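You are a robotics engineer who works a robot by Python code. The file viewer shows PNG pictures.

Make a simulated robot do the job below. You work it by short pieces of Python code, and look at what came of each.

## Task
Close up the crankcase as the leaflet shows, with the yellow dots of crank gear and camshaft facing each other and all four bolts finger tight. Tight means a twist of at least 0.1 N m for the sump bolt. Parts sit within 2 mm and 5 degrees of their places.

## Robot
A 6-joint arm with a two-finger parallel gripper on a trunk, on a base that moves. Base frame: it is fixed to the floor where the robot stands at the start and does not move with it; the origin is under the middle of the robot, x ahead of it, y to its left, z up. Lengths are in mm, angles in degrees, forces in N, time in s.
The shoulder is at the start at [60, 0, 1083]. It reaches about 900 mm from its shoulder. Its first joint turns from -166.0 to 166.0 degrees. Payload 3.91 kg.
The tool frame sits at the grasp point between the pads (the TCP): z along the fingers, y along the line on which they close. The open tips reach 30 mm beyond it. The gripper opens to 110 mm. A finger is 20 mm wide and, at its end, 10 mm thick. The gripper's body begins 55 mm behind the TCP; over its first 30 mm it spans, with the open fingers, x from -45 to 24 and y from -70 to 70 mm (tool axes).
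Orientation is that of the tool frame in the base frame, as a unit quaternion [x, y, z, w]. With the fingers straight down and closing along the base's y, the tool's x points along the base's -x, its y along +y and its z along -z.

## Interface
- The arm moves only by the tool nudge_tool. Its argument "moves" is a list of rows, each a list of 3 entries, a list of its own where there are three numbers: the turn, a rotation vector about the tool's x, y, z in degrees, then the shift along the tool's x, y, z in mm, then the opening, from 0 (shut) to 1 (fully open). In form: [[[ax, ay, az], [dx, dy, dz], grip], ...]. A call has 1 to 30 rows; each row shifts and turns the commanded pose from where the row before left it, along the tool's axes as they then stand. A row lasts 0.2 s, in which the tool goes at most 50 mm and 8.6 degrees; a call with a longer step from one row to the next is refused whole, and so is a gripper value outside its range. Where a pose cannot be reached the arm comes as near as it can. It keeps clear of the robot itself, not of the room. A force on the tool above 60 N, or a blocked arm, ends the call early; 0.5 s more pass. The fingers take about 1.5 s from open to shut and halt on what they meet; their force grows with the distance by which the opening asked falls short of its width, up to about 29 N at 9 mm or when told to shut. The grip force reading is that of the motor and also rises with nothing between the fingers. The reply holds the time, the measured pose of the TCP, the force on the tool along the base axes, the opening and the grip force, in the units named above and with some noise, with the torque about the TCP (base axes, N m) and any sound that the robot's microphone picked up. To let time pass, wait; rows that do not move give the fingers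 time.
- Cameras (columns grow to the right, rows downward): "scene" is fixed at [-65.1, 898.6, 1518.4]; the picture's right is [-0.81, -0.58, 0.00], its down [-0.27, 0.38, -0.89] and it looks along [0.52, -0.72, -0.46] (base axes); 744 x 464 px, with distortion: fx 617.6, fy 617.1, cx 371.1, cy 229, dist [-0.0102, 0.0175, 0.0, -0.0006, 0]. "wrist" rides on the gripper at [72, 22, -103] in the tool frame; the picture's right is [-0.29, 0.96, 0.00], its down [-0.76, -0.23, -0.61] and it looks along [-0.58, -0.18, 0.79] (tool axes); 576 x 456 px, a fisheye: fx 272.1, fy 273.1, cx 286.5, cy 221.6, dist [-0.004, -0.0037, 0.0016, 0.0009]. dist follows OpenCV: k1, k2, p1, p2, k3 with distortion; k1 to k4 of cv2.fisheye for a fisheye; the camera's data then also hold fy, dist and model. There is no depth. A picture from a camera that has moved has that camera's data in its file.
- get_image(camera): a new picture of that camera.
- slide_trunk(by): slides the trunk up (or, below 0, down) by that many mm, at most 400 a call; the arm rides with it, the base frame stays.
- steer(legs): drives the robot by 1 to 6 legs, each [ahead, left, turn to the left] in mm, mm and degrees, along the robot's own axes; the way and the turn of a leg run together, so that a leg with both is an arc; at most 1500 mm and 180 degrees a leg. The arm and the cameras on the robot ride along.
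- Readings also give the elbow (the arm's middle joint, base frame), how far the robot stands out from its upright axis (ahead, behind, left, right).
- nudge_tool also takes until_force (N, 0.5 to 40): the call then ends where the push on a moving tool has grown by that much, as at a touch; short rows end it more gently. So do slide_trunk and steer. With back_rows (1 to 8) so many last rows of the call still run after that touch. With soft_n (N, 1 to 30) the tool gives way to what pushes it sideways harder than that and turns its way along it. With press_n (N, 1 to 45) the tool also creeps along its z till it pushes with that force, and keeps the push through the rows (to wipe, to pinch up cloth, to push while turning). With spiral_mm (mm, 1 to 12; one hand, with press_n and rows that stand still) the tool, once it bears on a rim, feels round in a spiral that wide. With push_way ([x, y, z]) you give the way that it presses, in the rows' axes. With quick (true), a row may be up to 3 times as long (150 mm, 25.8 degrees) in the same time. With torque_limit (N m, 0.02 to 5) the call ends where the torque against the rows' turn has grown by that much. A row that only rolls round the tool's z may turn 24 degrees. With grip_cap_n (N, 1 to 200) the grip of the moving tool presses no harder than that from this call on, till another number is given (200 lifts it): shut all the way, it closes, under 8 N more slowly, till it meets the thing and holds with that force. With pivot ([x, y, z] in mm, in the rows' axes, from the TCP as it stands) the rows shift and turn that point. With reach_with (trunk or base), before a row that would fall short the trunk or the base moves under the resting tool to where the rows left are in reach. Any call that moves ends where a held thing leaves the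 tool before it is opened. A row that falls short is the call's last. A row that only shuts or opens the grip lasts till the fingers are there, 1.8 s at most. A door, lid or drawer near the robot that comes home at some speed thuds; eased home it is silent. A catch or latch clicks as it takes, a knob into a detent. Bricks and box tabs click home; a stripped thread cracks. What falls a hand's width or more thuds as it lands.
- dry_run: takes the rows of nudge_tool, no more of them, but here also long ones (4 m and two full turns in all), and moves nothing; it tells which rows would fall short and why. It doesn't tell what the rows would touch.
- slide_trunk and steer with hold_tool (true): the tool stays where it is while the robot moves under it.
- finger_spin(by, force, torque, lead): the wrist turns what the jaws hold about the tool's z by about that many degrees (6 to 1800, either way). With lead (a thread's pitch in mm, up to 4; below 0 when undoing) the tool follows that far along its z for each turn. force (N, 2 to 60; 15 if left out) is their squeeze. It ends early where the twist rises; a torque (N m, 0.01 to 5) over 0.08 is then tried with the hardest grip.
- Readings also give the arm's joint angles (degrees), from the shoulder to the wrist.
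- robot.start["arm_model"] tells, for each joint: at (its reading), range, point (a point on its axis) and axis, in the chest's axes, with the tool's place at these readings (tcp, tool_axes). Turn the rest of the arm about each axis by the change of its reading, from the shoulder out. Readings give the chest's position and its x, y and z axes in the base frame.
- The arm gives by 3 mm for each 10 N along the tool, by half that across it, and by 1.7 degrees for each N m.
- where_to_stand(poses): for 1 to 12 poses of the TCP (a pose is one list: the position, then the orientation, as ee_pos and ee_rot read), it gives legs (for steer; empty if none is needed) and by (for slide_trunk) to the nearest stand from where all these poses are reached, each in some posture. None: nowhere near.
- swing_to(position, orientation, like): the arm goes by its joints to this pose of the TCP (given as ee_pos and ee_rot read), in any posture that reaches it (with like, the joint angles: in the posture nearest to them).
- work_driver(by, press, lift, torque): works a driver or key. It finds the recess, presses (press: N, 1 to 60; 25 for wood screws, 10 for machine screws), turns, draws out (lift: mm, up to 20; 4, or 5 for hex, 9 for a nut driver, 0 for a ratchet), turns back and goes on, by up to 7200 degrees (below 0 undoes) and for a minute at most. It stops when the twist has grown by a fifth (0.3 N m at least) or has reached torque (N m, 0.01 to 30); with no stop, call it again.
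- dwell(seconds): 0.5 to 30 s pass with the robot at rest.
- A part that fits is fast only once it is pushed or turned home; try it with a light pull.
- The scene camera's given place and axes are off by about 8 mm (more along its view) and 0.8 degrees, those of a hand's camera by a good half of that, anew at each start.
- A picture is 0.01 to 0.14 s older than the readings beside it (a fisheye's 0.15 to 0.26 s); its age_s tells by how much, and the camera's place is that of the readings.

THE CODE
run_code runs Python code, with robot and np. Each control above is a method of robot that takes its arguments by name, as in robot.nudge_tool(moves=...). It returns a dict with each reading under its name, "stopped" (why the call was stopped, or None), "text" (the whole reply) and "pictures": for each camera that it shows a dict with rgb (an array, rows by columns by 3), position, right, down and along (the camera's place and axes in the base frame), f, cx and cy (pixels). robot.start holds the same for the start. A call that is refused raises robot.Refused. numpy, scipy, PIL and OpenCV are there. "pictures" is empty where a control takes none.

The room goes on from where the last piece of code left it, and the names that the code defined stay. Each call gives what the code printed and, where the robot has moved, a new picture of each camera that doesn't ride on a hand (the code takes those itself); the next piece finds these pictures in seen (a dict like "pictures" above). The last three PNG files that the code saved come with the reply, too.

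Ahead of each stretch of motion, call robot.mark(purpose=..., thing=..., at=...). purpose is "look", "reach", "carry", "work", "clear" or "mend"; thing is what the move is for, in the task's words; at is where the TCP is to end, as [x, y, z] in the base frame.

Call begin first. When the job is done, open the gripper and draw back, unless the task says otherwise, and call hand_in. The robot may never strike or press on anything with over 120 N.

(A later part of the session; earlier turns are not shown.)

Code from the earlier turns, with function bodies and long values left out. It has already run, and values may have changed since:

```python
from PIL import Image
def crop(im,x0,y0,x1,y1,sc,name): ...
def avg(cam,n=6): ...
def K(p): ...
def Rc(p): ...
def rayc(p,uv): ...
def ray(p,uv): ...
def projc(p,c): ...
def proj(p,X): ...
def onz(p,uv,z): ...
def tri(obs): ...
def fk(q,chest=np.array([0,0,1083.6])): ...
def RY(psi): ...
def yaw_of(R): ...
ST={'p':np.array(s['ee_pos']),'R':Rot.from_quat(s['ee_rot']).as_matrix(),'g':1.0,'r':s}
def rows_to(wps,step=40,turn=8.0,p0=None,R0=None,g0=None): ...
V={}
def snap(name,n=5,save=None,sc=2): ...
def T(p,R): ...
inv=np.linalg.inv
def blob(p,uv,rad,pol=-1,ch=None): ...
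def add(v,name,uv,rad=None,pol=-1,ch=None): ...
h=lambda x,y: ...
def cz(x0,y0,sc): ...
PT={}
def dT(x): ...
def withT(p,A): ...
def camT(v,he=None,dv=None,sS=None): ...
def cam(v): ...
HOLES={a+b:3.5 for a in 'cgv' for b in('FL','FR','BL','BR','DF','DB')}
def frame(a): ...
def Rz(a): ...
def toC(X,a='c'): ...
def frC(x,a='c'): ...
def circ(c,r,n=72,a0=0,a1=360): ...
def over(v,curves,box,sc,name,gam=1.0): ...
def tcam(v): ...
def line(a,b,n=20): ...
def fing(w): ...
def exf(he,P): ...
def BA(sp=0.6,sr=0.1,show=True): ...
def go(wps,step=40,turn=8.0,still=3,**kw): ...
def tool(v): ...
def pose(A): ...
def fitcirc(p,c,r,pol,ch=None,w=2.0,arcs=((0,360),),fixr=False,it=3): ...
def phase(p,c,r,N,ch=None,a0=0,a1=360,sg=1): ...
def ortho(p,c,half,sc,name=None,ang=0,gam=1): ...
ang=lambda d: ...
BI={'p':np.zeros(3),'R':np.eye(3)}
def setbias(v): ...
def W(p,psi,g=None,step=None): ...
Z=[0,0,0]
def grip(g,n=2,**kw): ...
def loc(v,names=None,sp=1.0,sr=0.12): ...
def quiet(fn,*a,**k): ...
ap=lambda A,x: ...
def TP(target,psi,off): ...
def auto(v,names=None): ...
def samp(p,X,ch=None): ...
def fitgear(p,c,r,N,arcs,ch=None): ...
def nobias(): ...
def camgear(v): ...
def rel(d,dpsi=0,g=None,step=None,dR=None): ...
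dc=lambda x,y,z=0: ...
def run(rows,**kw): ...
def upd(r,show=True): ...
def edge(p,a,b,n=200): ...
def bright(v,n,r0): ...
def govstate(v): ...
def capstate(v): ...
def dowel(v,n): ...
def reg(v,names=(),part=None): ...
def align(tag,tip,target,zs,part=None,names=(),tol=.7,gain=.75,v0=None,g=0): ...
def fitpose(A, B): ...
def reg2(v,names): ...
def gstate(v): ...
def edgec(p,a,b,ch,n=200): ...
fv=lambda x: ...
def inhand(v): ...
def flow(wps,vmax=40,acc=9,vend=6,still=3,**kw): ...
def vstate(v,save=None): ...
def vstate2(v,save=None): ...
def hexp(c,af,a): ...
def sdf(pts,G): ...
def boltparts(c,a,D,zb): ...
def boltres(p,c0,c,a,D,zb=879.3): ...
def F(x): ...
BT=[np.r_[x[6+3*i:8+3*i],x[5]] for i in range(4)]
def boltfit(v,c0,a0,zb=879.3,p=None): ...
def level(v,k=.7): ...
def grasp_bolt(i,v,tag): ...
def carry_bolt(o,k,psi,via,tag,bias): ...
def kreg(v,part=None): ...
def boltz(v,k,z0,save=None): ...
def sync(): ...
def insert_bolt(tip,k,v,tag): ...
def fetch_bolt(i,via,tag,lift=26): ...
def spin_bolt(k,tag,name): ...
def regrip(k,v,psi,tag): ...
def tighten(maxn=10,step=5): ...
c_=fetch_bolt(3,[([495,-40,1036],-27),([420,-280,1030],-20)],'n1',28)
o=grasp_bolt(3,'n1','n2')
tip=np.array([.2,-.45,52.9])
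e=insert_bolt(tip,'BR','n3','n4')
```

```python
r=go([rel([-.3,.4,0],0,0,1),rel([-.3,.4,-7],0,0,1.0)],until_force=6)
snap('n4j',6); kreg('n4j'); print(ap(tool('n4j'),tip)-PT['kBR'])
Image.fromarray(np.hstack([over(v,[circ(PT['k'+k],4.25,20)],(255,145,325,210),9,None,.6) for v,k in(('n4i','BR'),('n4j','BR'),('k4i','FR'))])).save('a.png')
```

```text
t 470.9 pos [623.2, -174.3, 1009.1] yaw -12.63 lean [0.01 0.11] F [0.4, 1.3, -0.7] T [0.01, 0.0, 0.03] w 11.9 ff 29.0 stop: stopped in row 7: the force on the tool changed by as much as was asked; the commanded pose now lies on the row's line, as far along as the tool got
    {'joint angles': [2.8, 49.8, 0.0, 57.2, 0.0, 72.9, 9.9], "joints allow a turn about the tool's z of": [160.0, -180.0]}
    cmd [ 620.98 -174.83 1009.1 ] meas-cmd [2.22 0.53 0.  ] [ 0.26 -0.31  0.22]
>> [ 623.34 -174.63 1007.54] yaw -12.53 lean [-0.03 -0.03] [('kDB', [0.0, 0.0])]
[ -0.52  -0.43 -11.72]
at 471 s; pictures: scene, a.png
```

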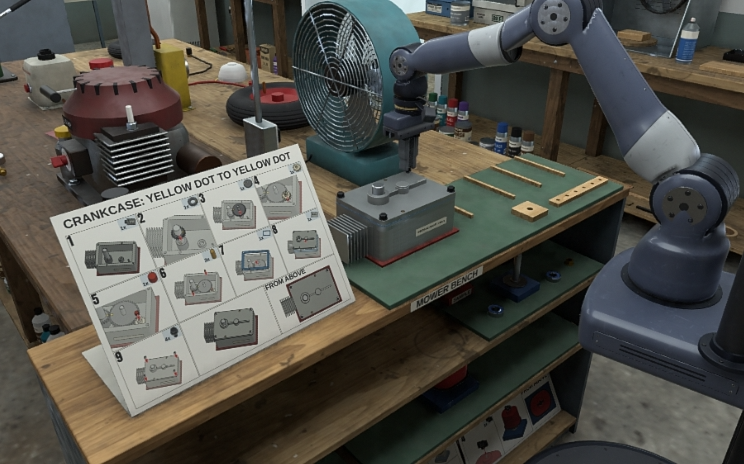

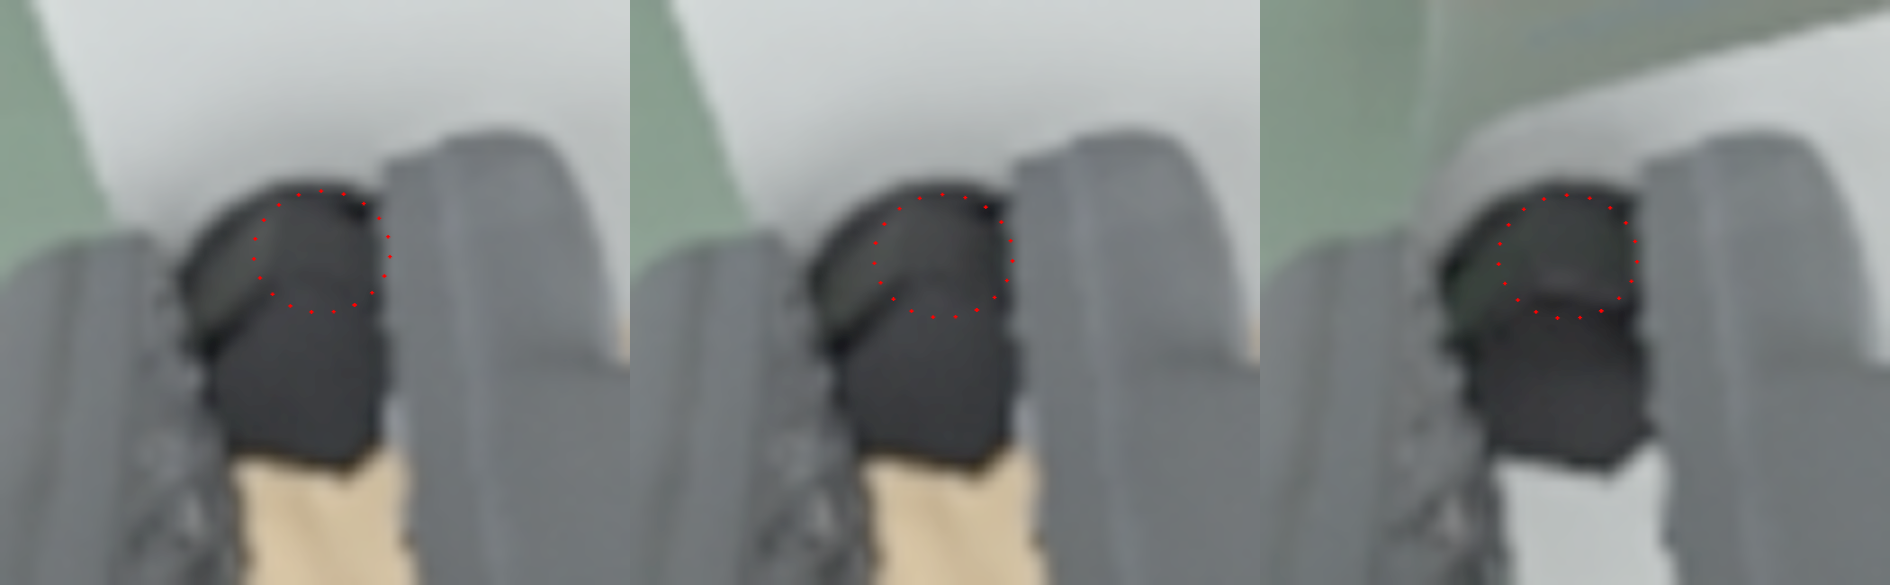

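```python
r=spin_bolt('BR','n5','fourth bolt')
S5=withT(avg('scene',8),camT('S'))
Image.fromarray(np.hstack([over(S5,[hexp(PT['k'+k]+[0,0,9.2],13,6),circ(PT['k'+k],8.2,12)],(int(u[0])-9,int(u[1])-12,int(u[0])+10,int(u[1])+7),20,None,.7) for k in('FR','BL','FL','BR') for u in proj(S5,PT['k'+k])])).save('c.png')
```

```text
t 471.5 pos [622.9, -173.9, 1009.1] yaw -12.63 lean [0.01 0.11] F [0.1, 0.3, 2.8] T [0.04, 0.05, -0.01] w 11.9 ff 29.6 stop: None
    {'joint angles': [2.8, 49.8, 0.0, 57.2, 0.0, 72.9, 9.9], "joints allow a turn about the tool's z of": [160.0, -180.0]}
    cmd [ 620.97 -174.83 1008.1 ] meas-cmd [1.93 0.93 1.  ] [ 0.26 -0.31  0.22]
t 527.3 pos [624.4, -175.4, 1004.4] yaw -13.55 lean [-0.33  0.15] F [-0.7, 0.0, -0.2] T [0.01, 0.02, -0.01] w 20.0 ff 0.1 stop: None
    {'mean force': [-0.25, 0.03, -0.12], 'joint angles': [2.9, 50.5, 0.0, 56.7, 0.2, 73.1, 10.8], 'fingers rolled': 1440.0, 'strokes': 10}
>> [ 624.75 -175.07 1004.23] yaw -13.45 lean [-0.32  0.27] [('kDB', [0.0, 0.0])]
>> bolt BR top 10.29 over cover, flats at 18.3 tool-hole [ 1.21 -0.44 37.87]
[ 1.1   0.05 27.59]
at 527 s; pictures: scene, b.png, a.png, c.png
```

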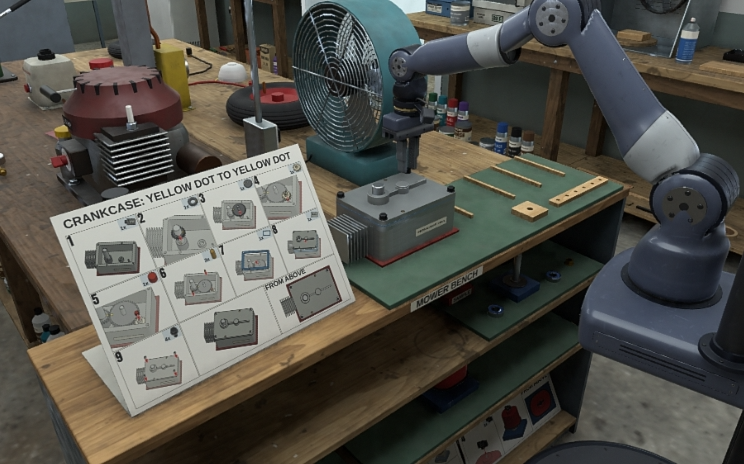

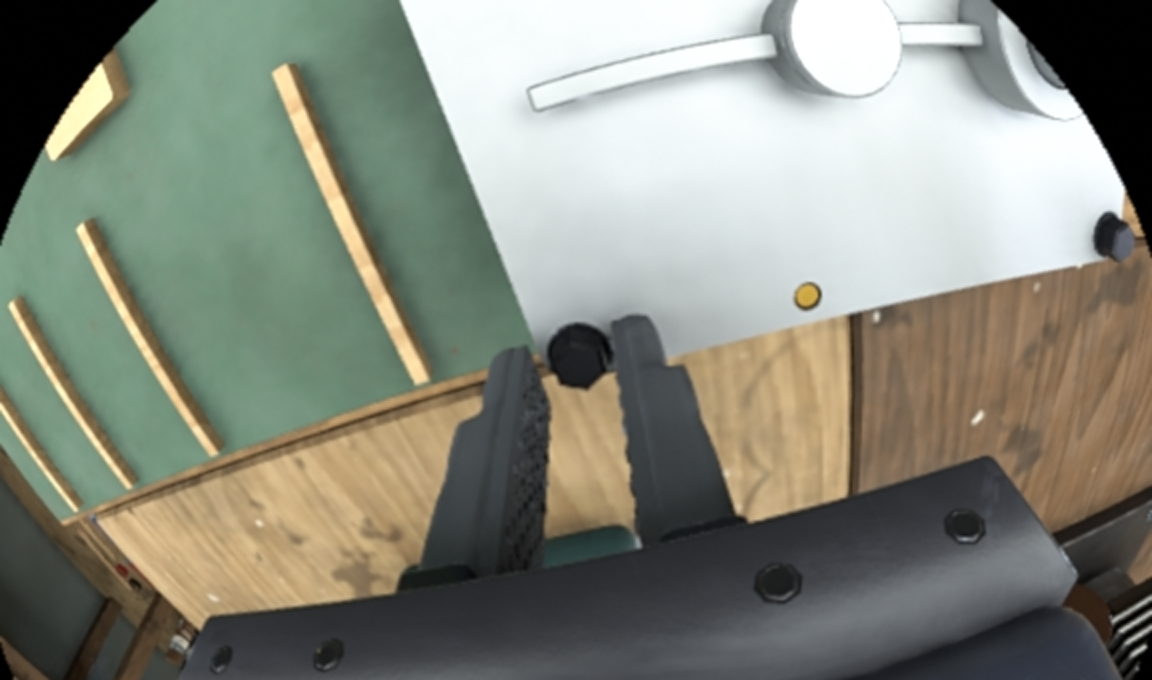

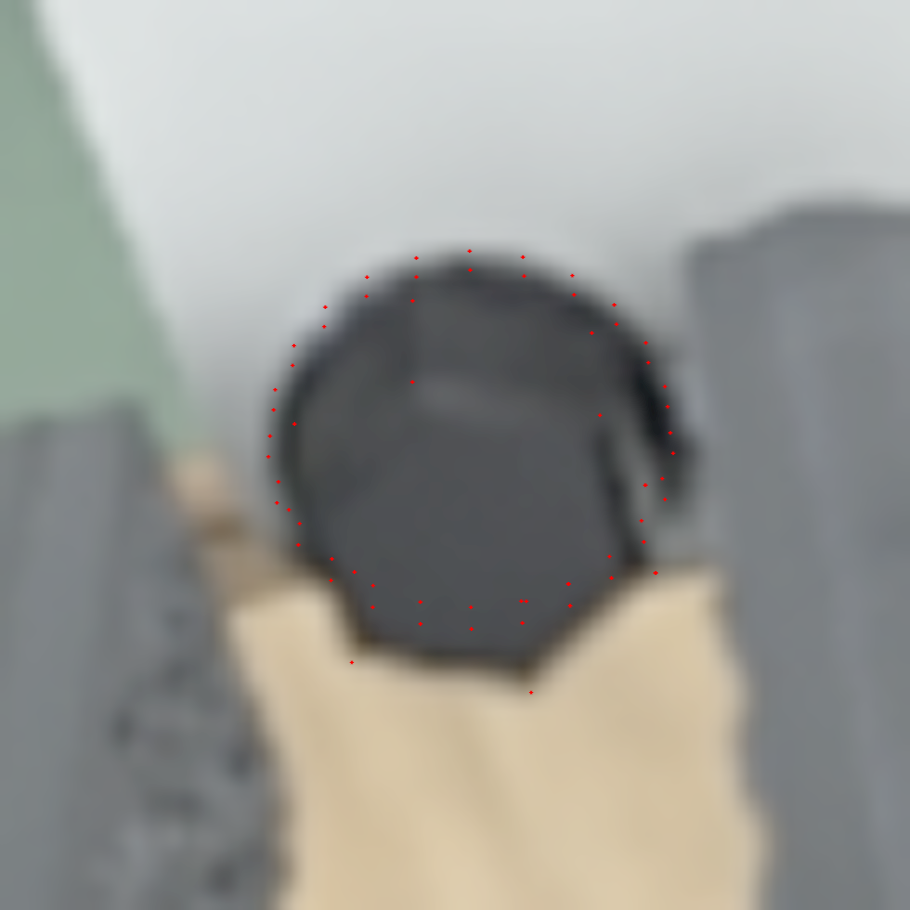

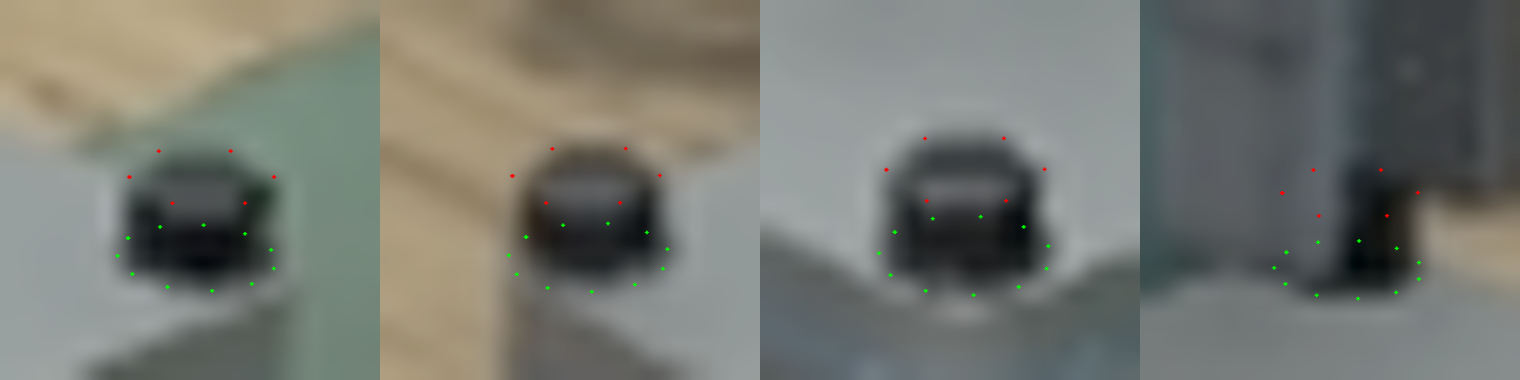

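```python
robot.mark(purpose='work',thing='back-right bolt',at=[623.8,-175.2,1001.8])
r=run([[Z,[.6,.2,2.5],.195],[Z,Z,0],[Z,Z,0],[Z,Z,0]])
print(r['gripper_width'])
if r['gripper_width']<12.2:
    log=tighten(8)
```

```text
t 528.4 pos [622.4, -174.6, 1000.7] yaw -13.55 lean [-0.44  0.17] F [-0.4, -0.5, -0.5] T [-0.02, 0.03, -0.01] w 12.1 ff 29.0 stop: None
    {'mean force': [-0.34, -0.89, -0.15], 'joint angles': [2.8, 50.4, 0.0, 57.3, 0.1, 72.6, 10.9], "joints allow a turn about the tool's z of": [160.0, -180.0]}
    cmd [ 623.35 -176.26 1001.9 ] meas-cmd [-0.95  1.66 -1.2 ] [0.01 0.11 0.  ]
12.1
(np.float64(-18.6), 0.0, 12.1, -0.02)
(np.float64(-23.5), 0.04, 12.1, 0.23)
(np.float64(-28.6), 0.04, 12.1, 0.29)
(np.float64(-33.5), 0.08, 12.1, -0.24)
(np.float64(-38.4), 0.13, 12.1, 0.14)
(np.float64(-43.4), 0.22, 12.2, 0.08)
at 533 s; pictures: scene
```

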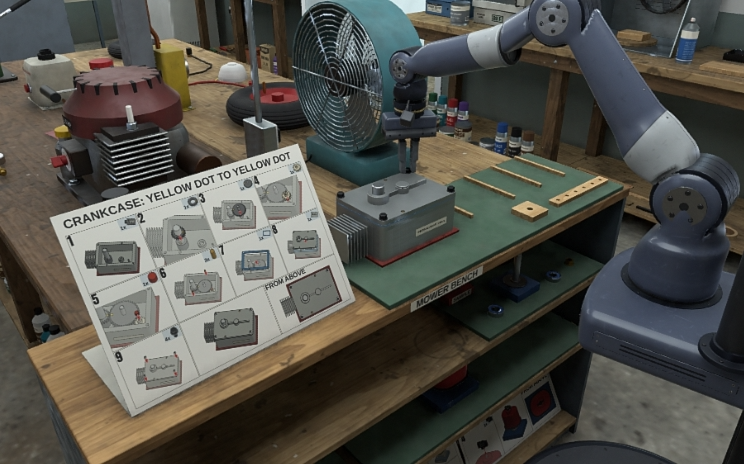

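```python
robot.mark(purpose='clear',thing='back-right bolt',at=[623,-175,1024])
r=run([[Z,Z,.195]]*2)
H_=PT['kFR']
BI['p']=np.array([.8,.8,0]); BI['R']=np.eye(3)
robot.mark(purpose='reach',thing='front-right bolt',at=(H_+[0,0,34.8]).tolist())
r=flow([rel([0,0,16],0,.195),W(PT['kBR']*.75+H_*.25+[0,0,63],-38,.195),W(PT['kBR']*.15+H_*.85+[0,0,62],-26,.195),W(H_+[0,.3,49],-23.5,.195)])
snap('fr_re0',6); kreg('fr_re0'); z,a=boltz('fr_re0','FR',9.3,'a.png')
print(ap(inv(tool('fr_re0')),H_+[0,0,9.3]))
crop(V['fr_re0']['rgb'],0,0,576,400,2,'b.png')
```

```text
t 533.5 pos [622.9, -174.7, 1000.7] yaw -43.54 lean [-0.21  0.08] F [-0.1, 0.3, -0.4] T [0.02, -0.03, 0.03] w 21.3 ff 0.0 stop: None
    {'mean force': [-0.57, 0.42, -0.19], 'joint angles': [2.8, 50.4, 0.0, 57.3, 0.1, 72.3, 40.8], "joints allow a turn about the tool's z of": [130.0, -210.0]}
    cmd [ 623.35 -176.26 1001.9 ] meas-cmd [-0.45  1.56 -1.2 ] [-0.07 -0.12  0.01]
t 536.4 pos [496.6, -145.0, 1014.8] yaw -23.43 lean [0.36 0.04] F [-0.3, 0.3, 0.3] T [0.02, 0.01, 0.02] w 21.3 ff 0.1 stop: None
    {'mean force': [-0.06, 0.32, -0.12], 'joint angles': [-0.3, 31.4, 0.0, 87.7, 0.0, 60.5, 23.9], "joints allow a turn about the tool's z of": [140.0, -190.0]}
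    cmd [ 496.06 -146.58 1015.41] meas-cmd [ 0.54  1.58 -0.61] [ 0.04 -0.36  0.07]
>> [ 496.37 -145.28 1014.37] yaw -23.40 lean [ 0.32 -0.06] [('kDF', [-0.0, 0.0])]
>> bolt FR top 11.82 over cover, flats at 58.8 tool-hole [-0.49  0.79 47.96]
[-0.55 -0.58 38.66]
at 536 s; pictures: scene, a.png, b.png
```

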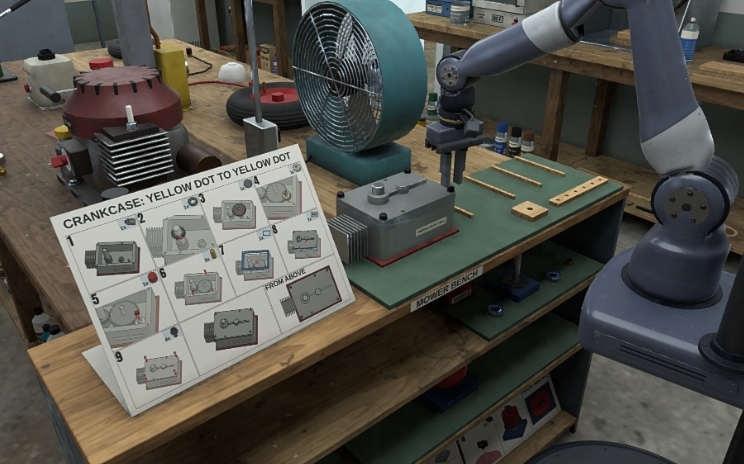

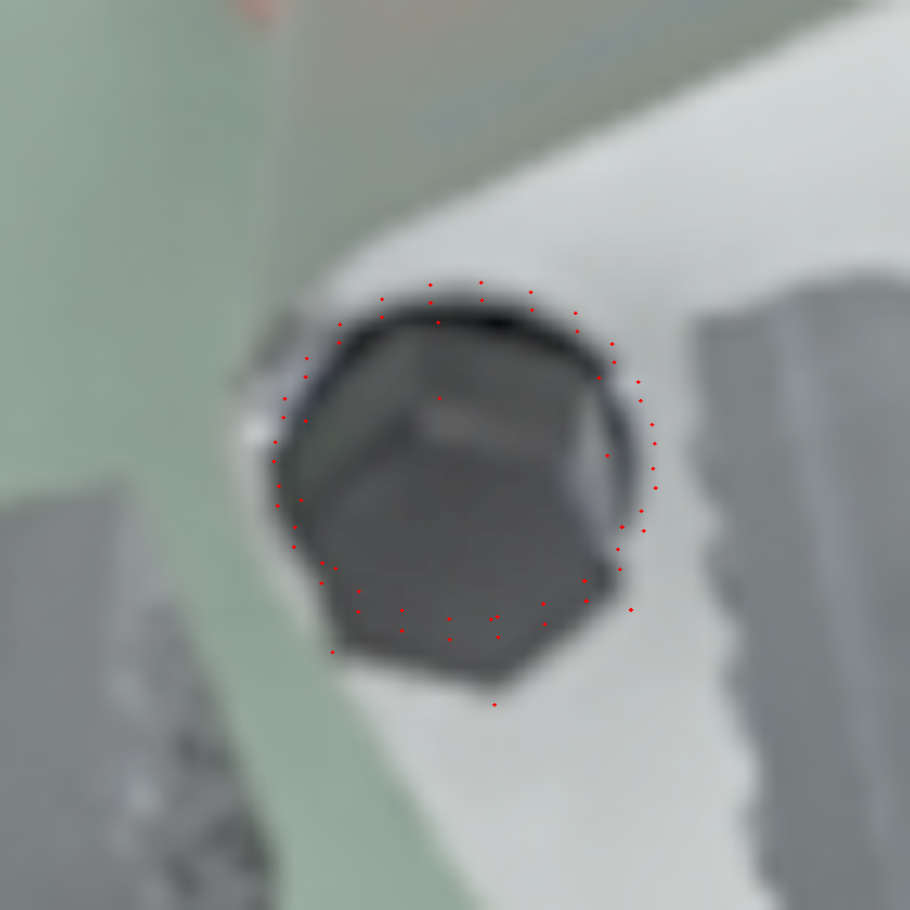

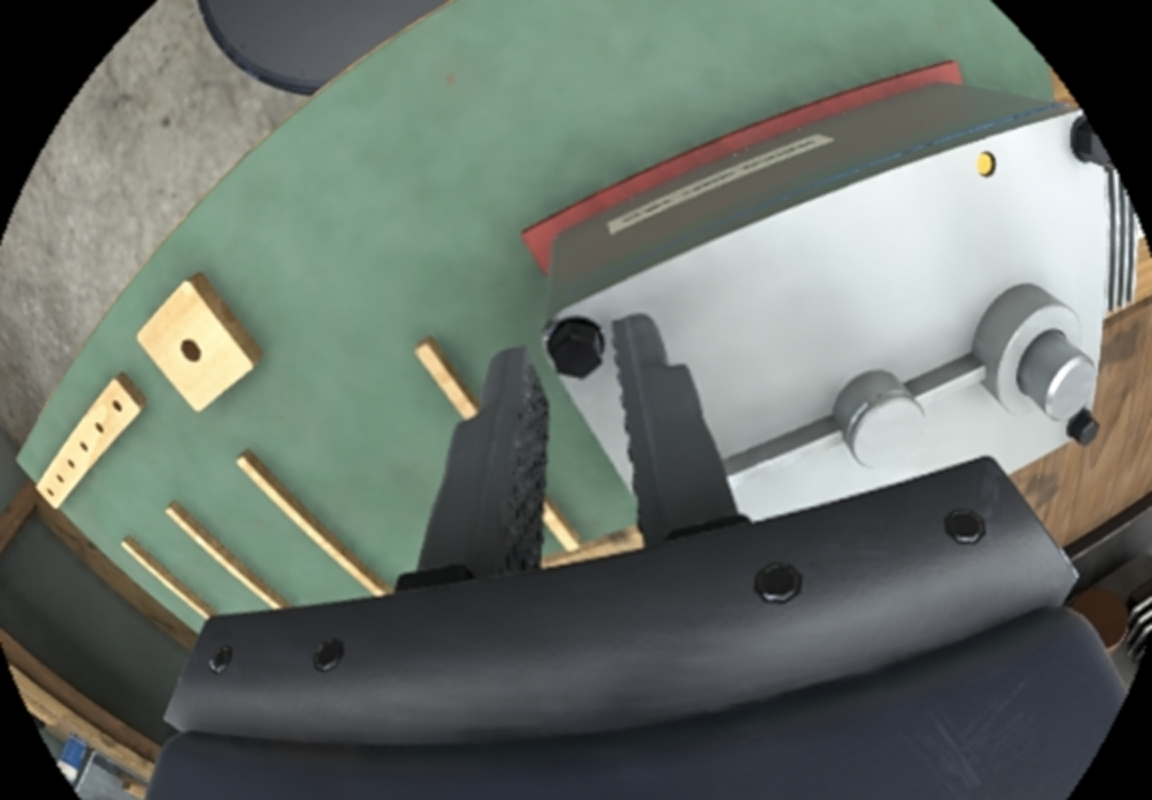

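```python
r=go([rel([.2,-.7,-13.3],0,.195,8)],still=3)
snap('fr_re1',6); crop(V['fr_re1']['rgb'],220,120,360,260,6,'a.png')
o=ap(inv(T(ST['p'],ST['R'])),H_+[0,0,9.3]); print(o)
if abs(o[0])<3 and abs(o[1])<2 and abs(o[2]-25.3)<1.5:
    r=run([[Z,Z,0]]*3)
```

```text
t 537.5 pos [494.7, -144.8, 1002.8] yaw -23.54 lean [ 0.34 -0.07] F [-0.4, 0.3, 0.3] T [0.0, 0.0, 0.0] w 21.3 ff 0.1 stop: None
    {'mean force': [-0.17, -0.06, -0.1], 'joint angles': [-0.3, 32.5, 0.0, 88.5, -0.1, 58.7, 24.1], "joints allow a turn about the tool's z of": [140.0, -190.0]}
    cmd [ 496.26 -147.28 1002.11] meas-cmd [-1.56  2.48  0.69] [-0.07 -0.34 -0.04]
[-2.33 -0.34 27.1 ]
at 538 s; pictures: scene, a.png
```

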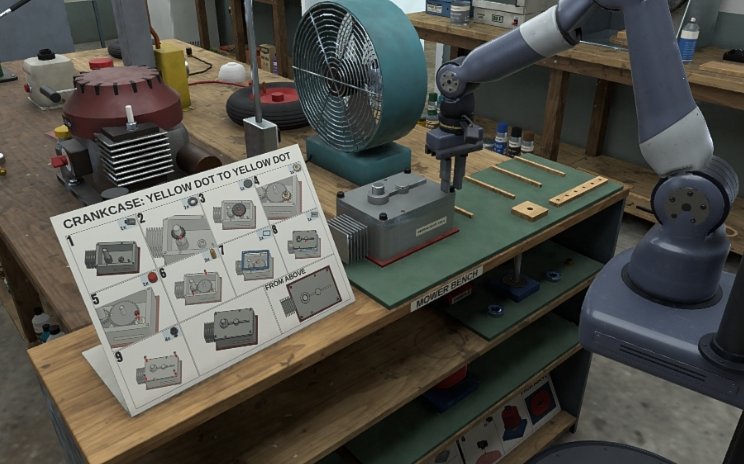

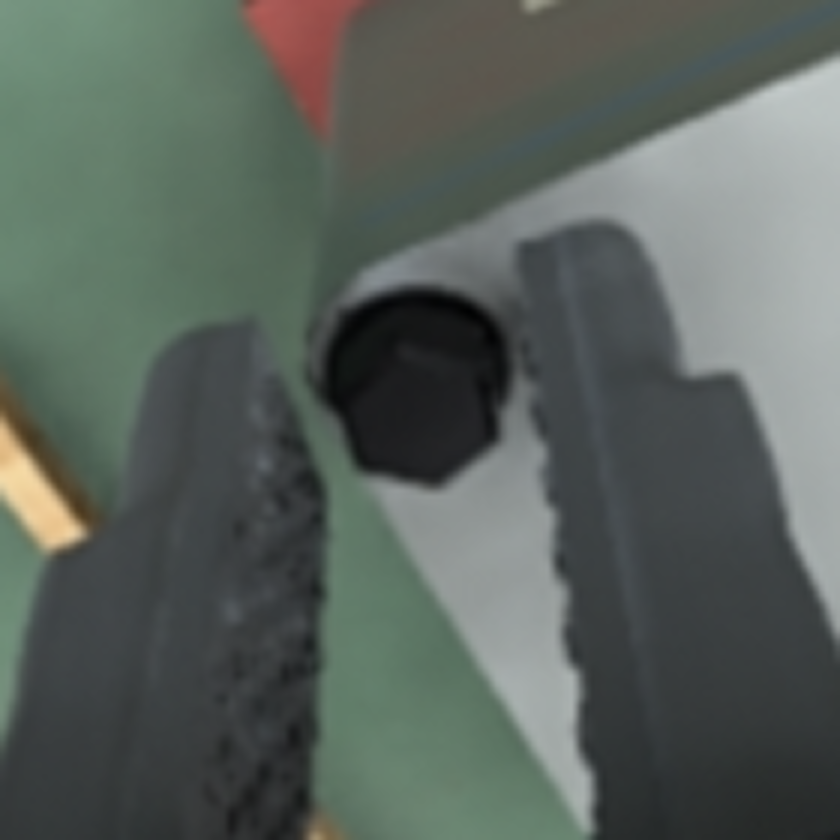

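```python
robot.mark(purpose='work',thing='front-right bolt',at=(H_+[0,0,34.8]).tolist())
r=run([[Z,[-1.6,0,1.3],.195],[Z,Z,0],[Z,Z,0],[Z,Z,0]])
if r['gripper_width']<12.25:
    log=tighten(5,4)
```

```text
t 538.6 pos [497.5, -144.7, 1000.8] yaw -23.65 lean [ 0.31 -0.18] F [-1.8, 0.4, 3.5] T [0.0, 0.06, -0.04] w 12.1 ff 28.9 stop: None
    {'mean force': [-0.9, -0.01, 1.68], 'joint angles': [-0.2, 32.8, 0.0, 88.3, -0.1, 58.6, 24.1], "joints allow a turn about the tool's z of": [140.0, -190.0]}
    cmd [ 497.73 -147.91 1000.81] meas-cmd [-0.23  3.21 -0.01] [-0.18 -0.31 -0.15]
(np.float64(-27.2), 0.15, 12.0, 0.99)
(np.float64(-31.1), 0.25, 12.1, 1.66)
at 540 s; pictures: scene
```

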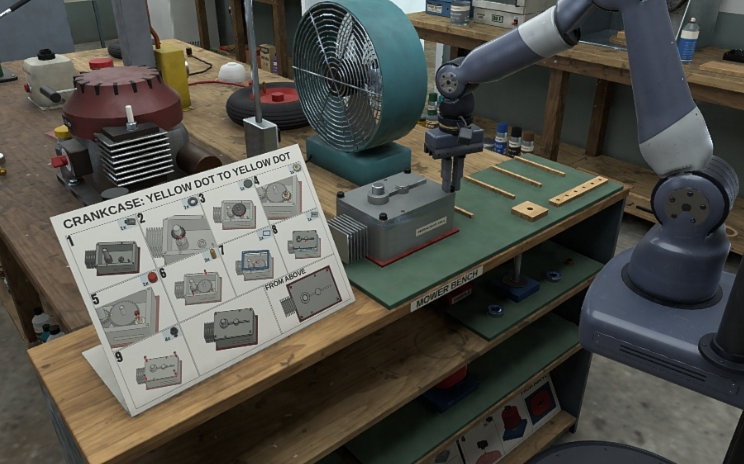

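```python
robot.mark(purpose='clear',thing='crankcase',at=[497,-146,1160])
r=run([[Z,Z,.195]]*2)
r=flow([rel([0,0,20],0,.195),rel([0,0,160],0,.8)],still=4)
snap('final',6); crop(V['final']['rgb'],0,0,576,400,2,'a.png')
im=avg('scene',8)
im=im['rgb'] if isinstance(im,dict) else im
crop(im,320,150,480,280,7,'b.png')
crop(im,40,135,370,425,4,'c.png')
```

```text
t 540.9 pos [496.0, -147.5, 1000.0] yaw -31.69 lean [ 0.08 -0.14] F [0.3, -0.6, -0.2] T [-0.02, -0.05, 0.03] w 20.7 ff 0.1 stop: None
    {'mean force': [0.08, 0.29, 0.3], 'joint angles': [0.0, 33.0, 0.0, 88.1, -0.1, 58.8, 32.0], "joints allow a turn about the tool's z of": [140.0, -200.0]}
    cmd [ 497.73 -147.91 1000.81] meas-cmd [-1.73  0.41 -0.81] [-0.14 -0.08 -0.19]
t 543.6 pos [496.0, -145.9, 1159.1] yaw -31.69 lean [0.25 0.05] F [-0.7, -0.6, -0.2] T [-0.02, -0.05, -0.04] w 88.2 ff 0.0 stop: None
    {'mean force': [-0.24, -0.34, -0.03], 'joint angles': [-0.2, 22.7, 0.0, 73.2, 0.0, 83.8, 32.1], "joints allow a turn about the tool's z of": [140.0, -200.0]}
    cmd [ 497.73 -147.91 1160.81] meas-cmd [-1.73  2.01 -1.71] [ 0.05 -0.25 -0.19]
at 544 s; pictures: scene, a.png, b.png, c.png
```

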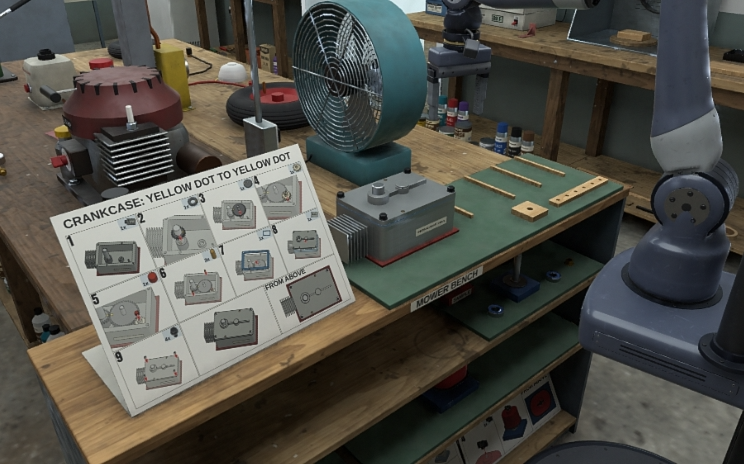

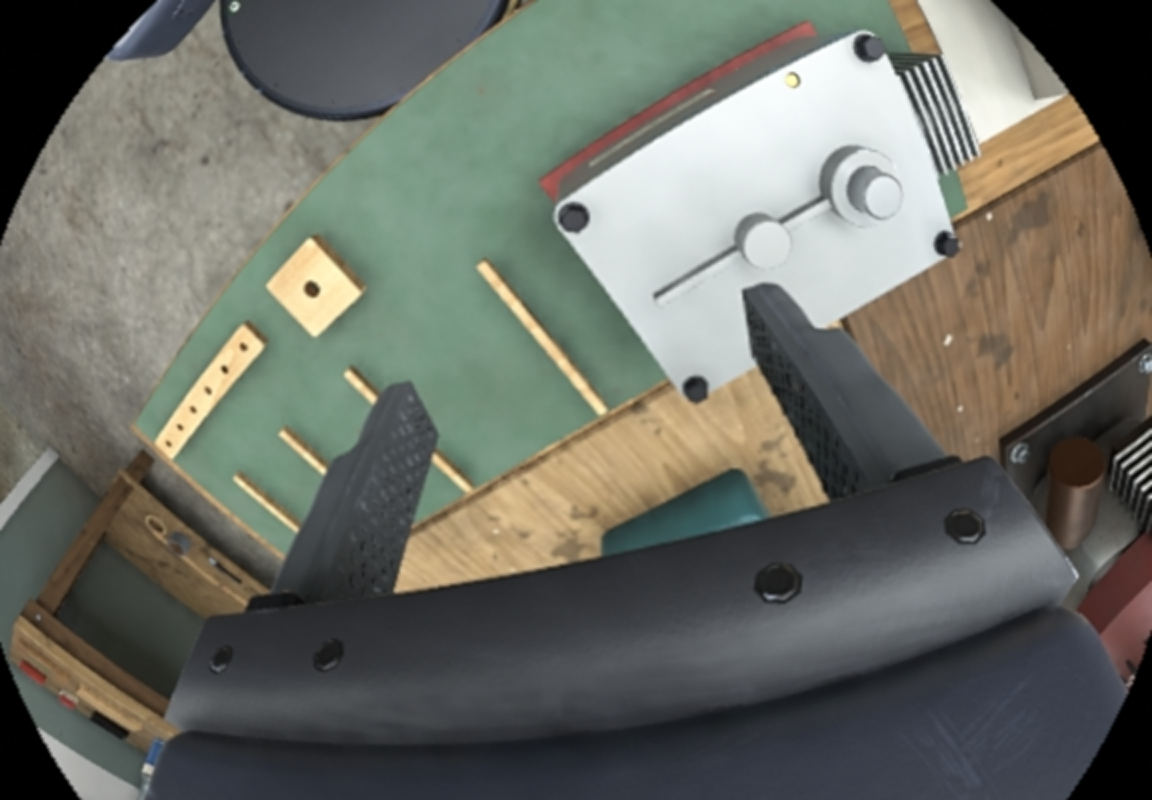

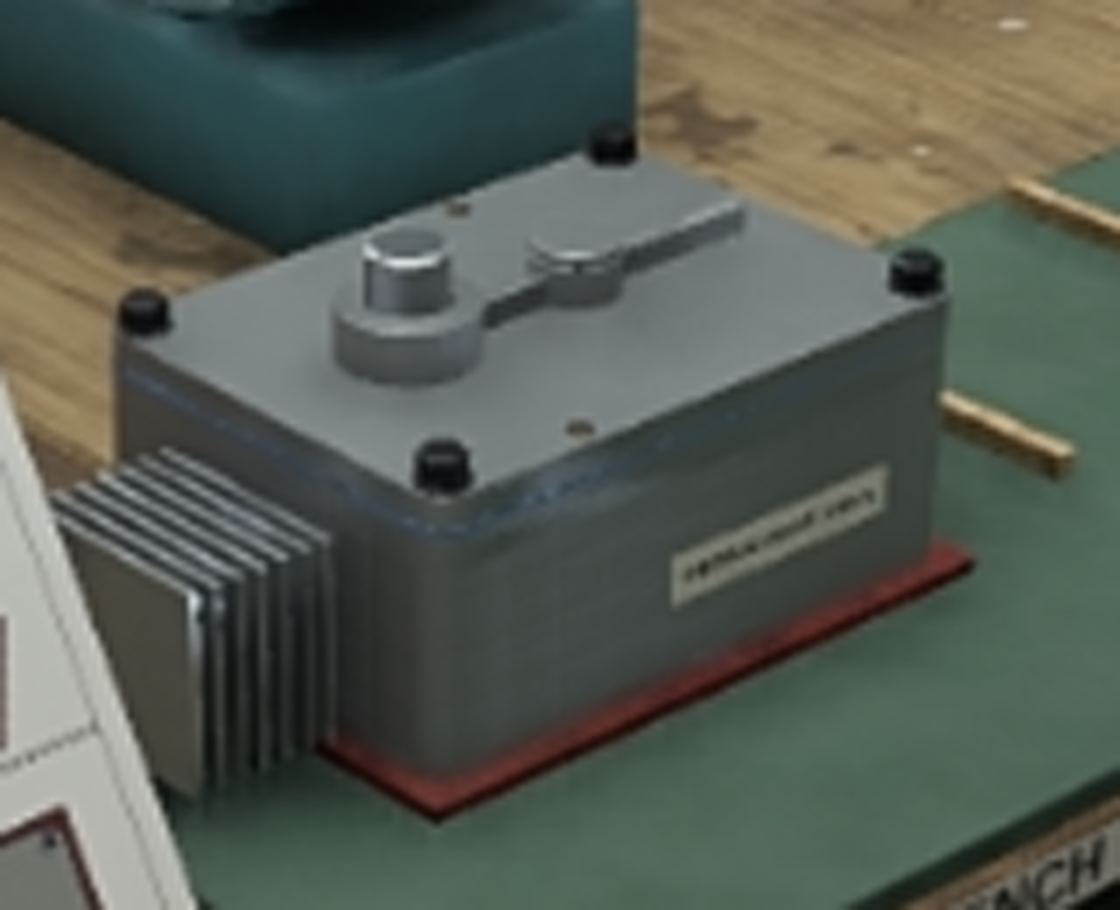

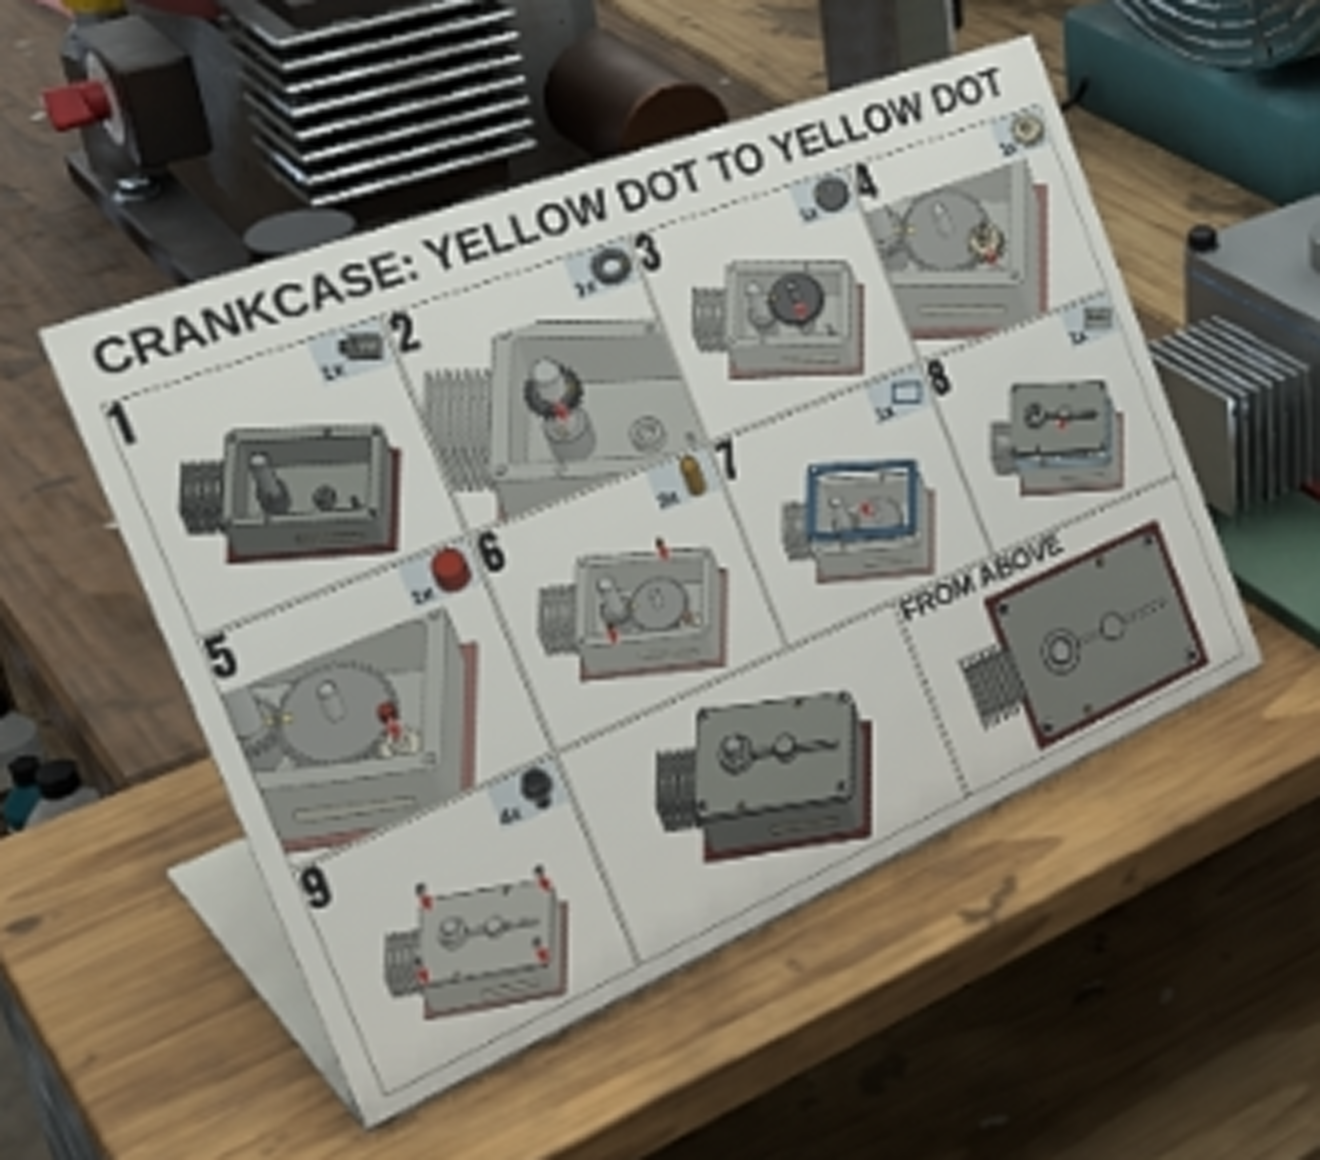

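Request:
hand_in()

```text
Handed in.
```

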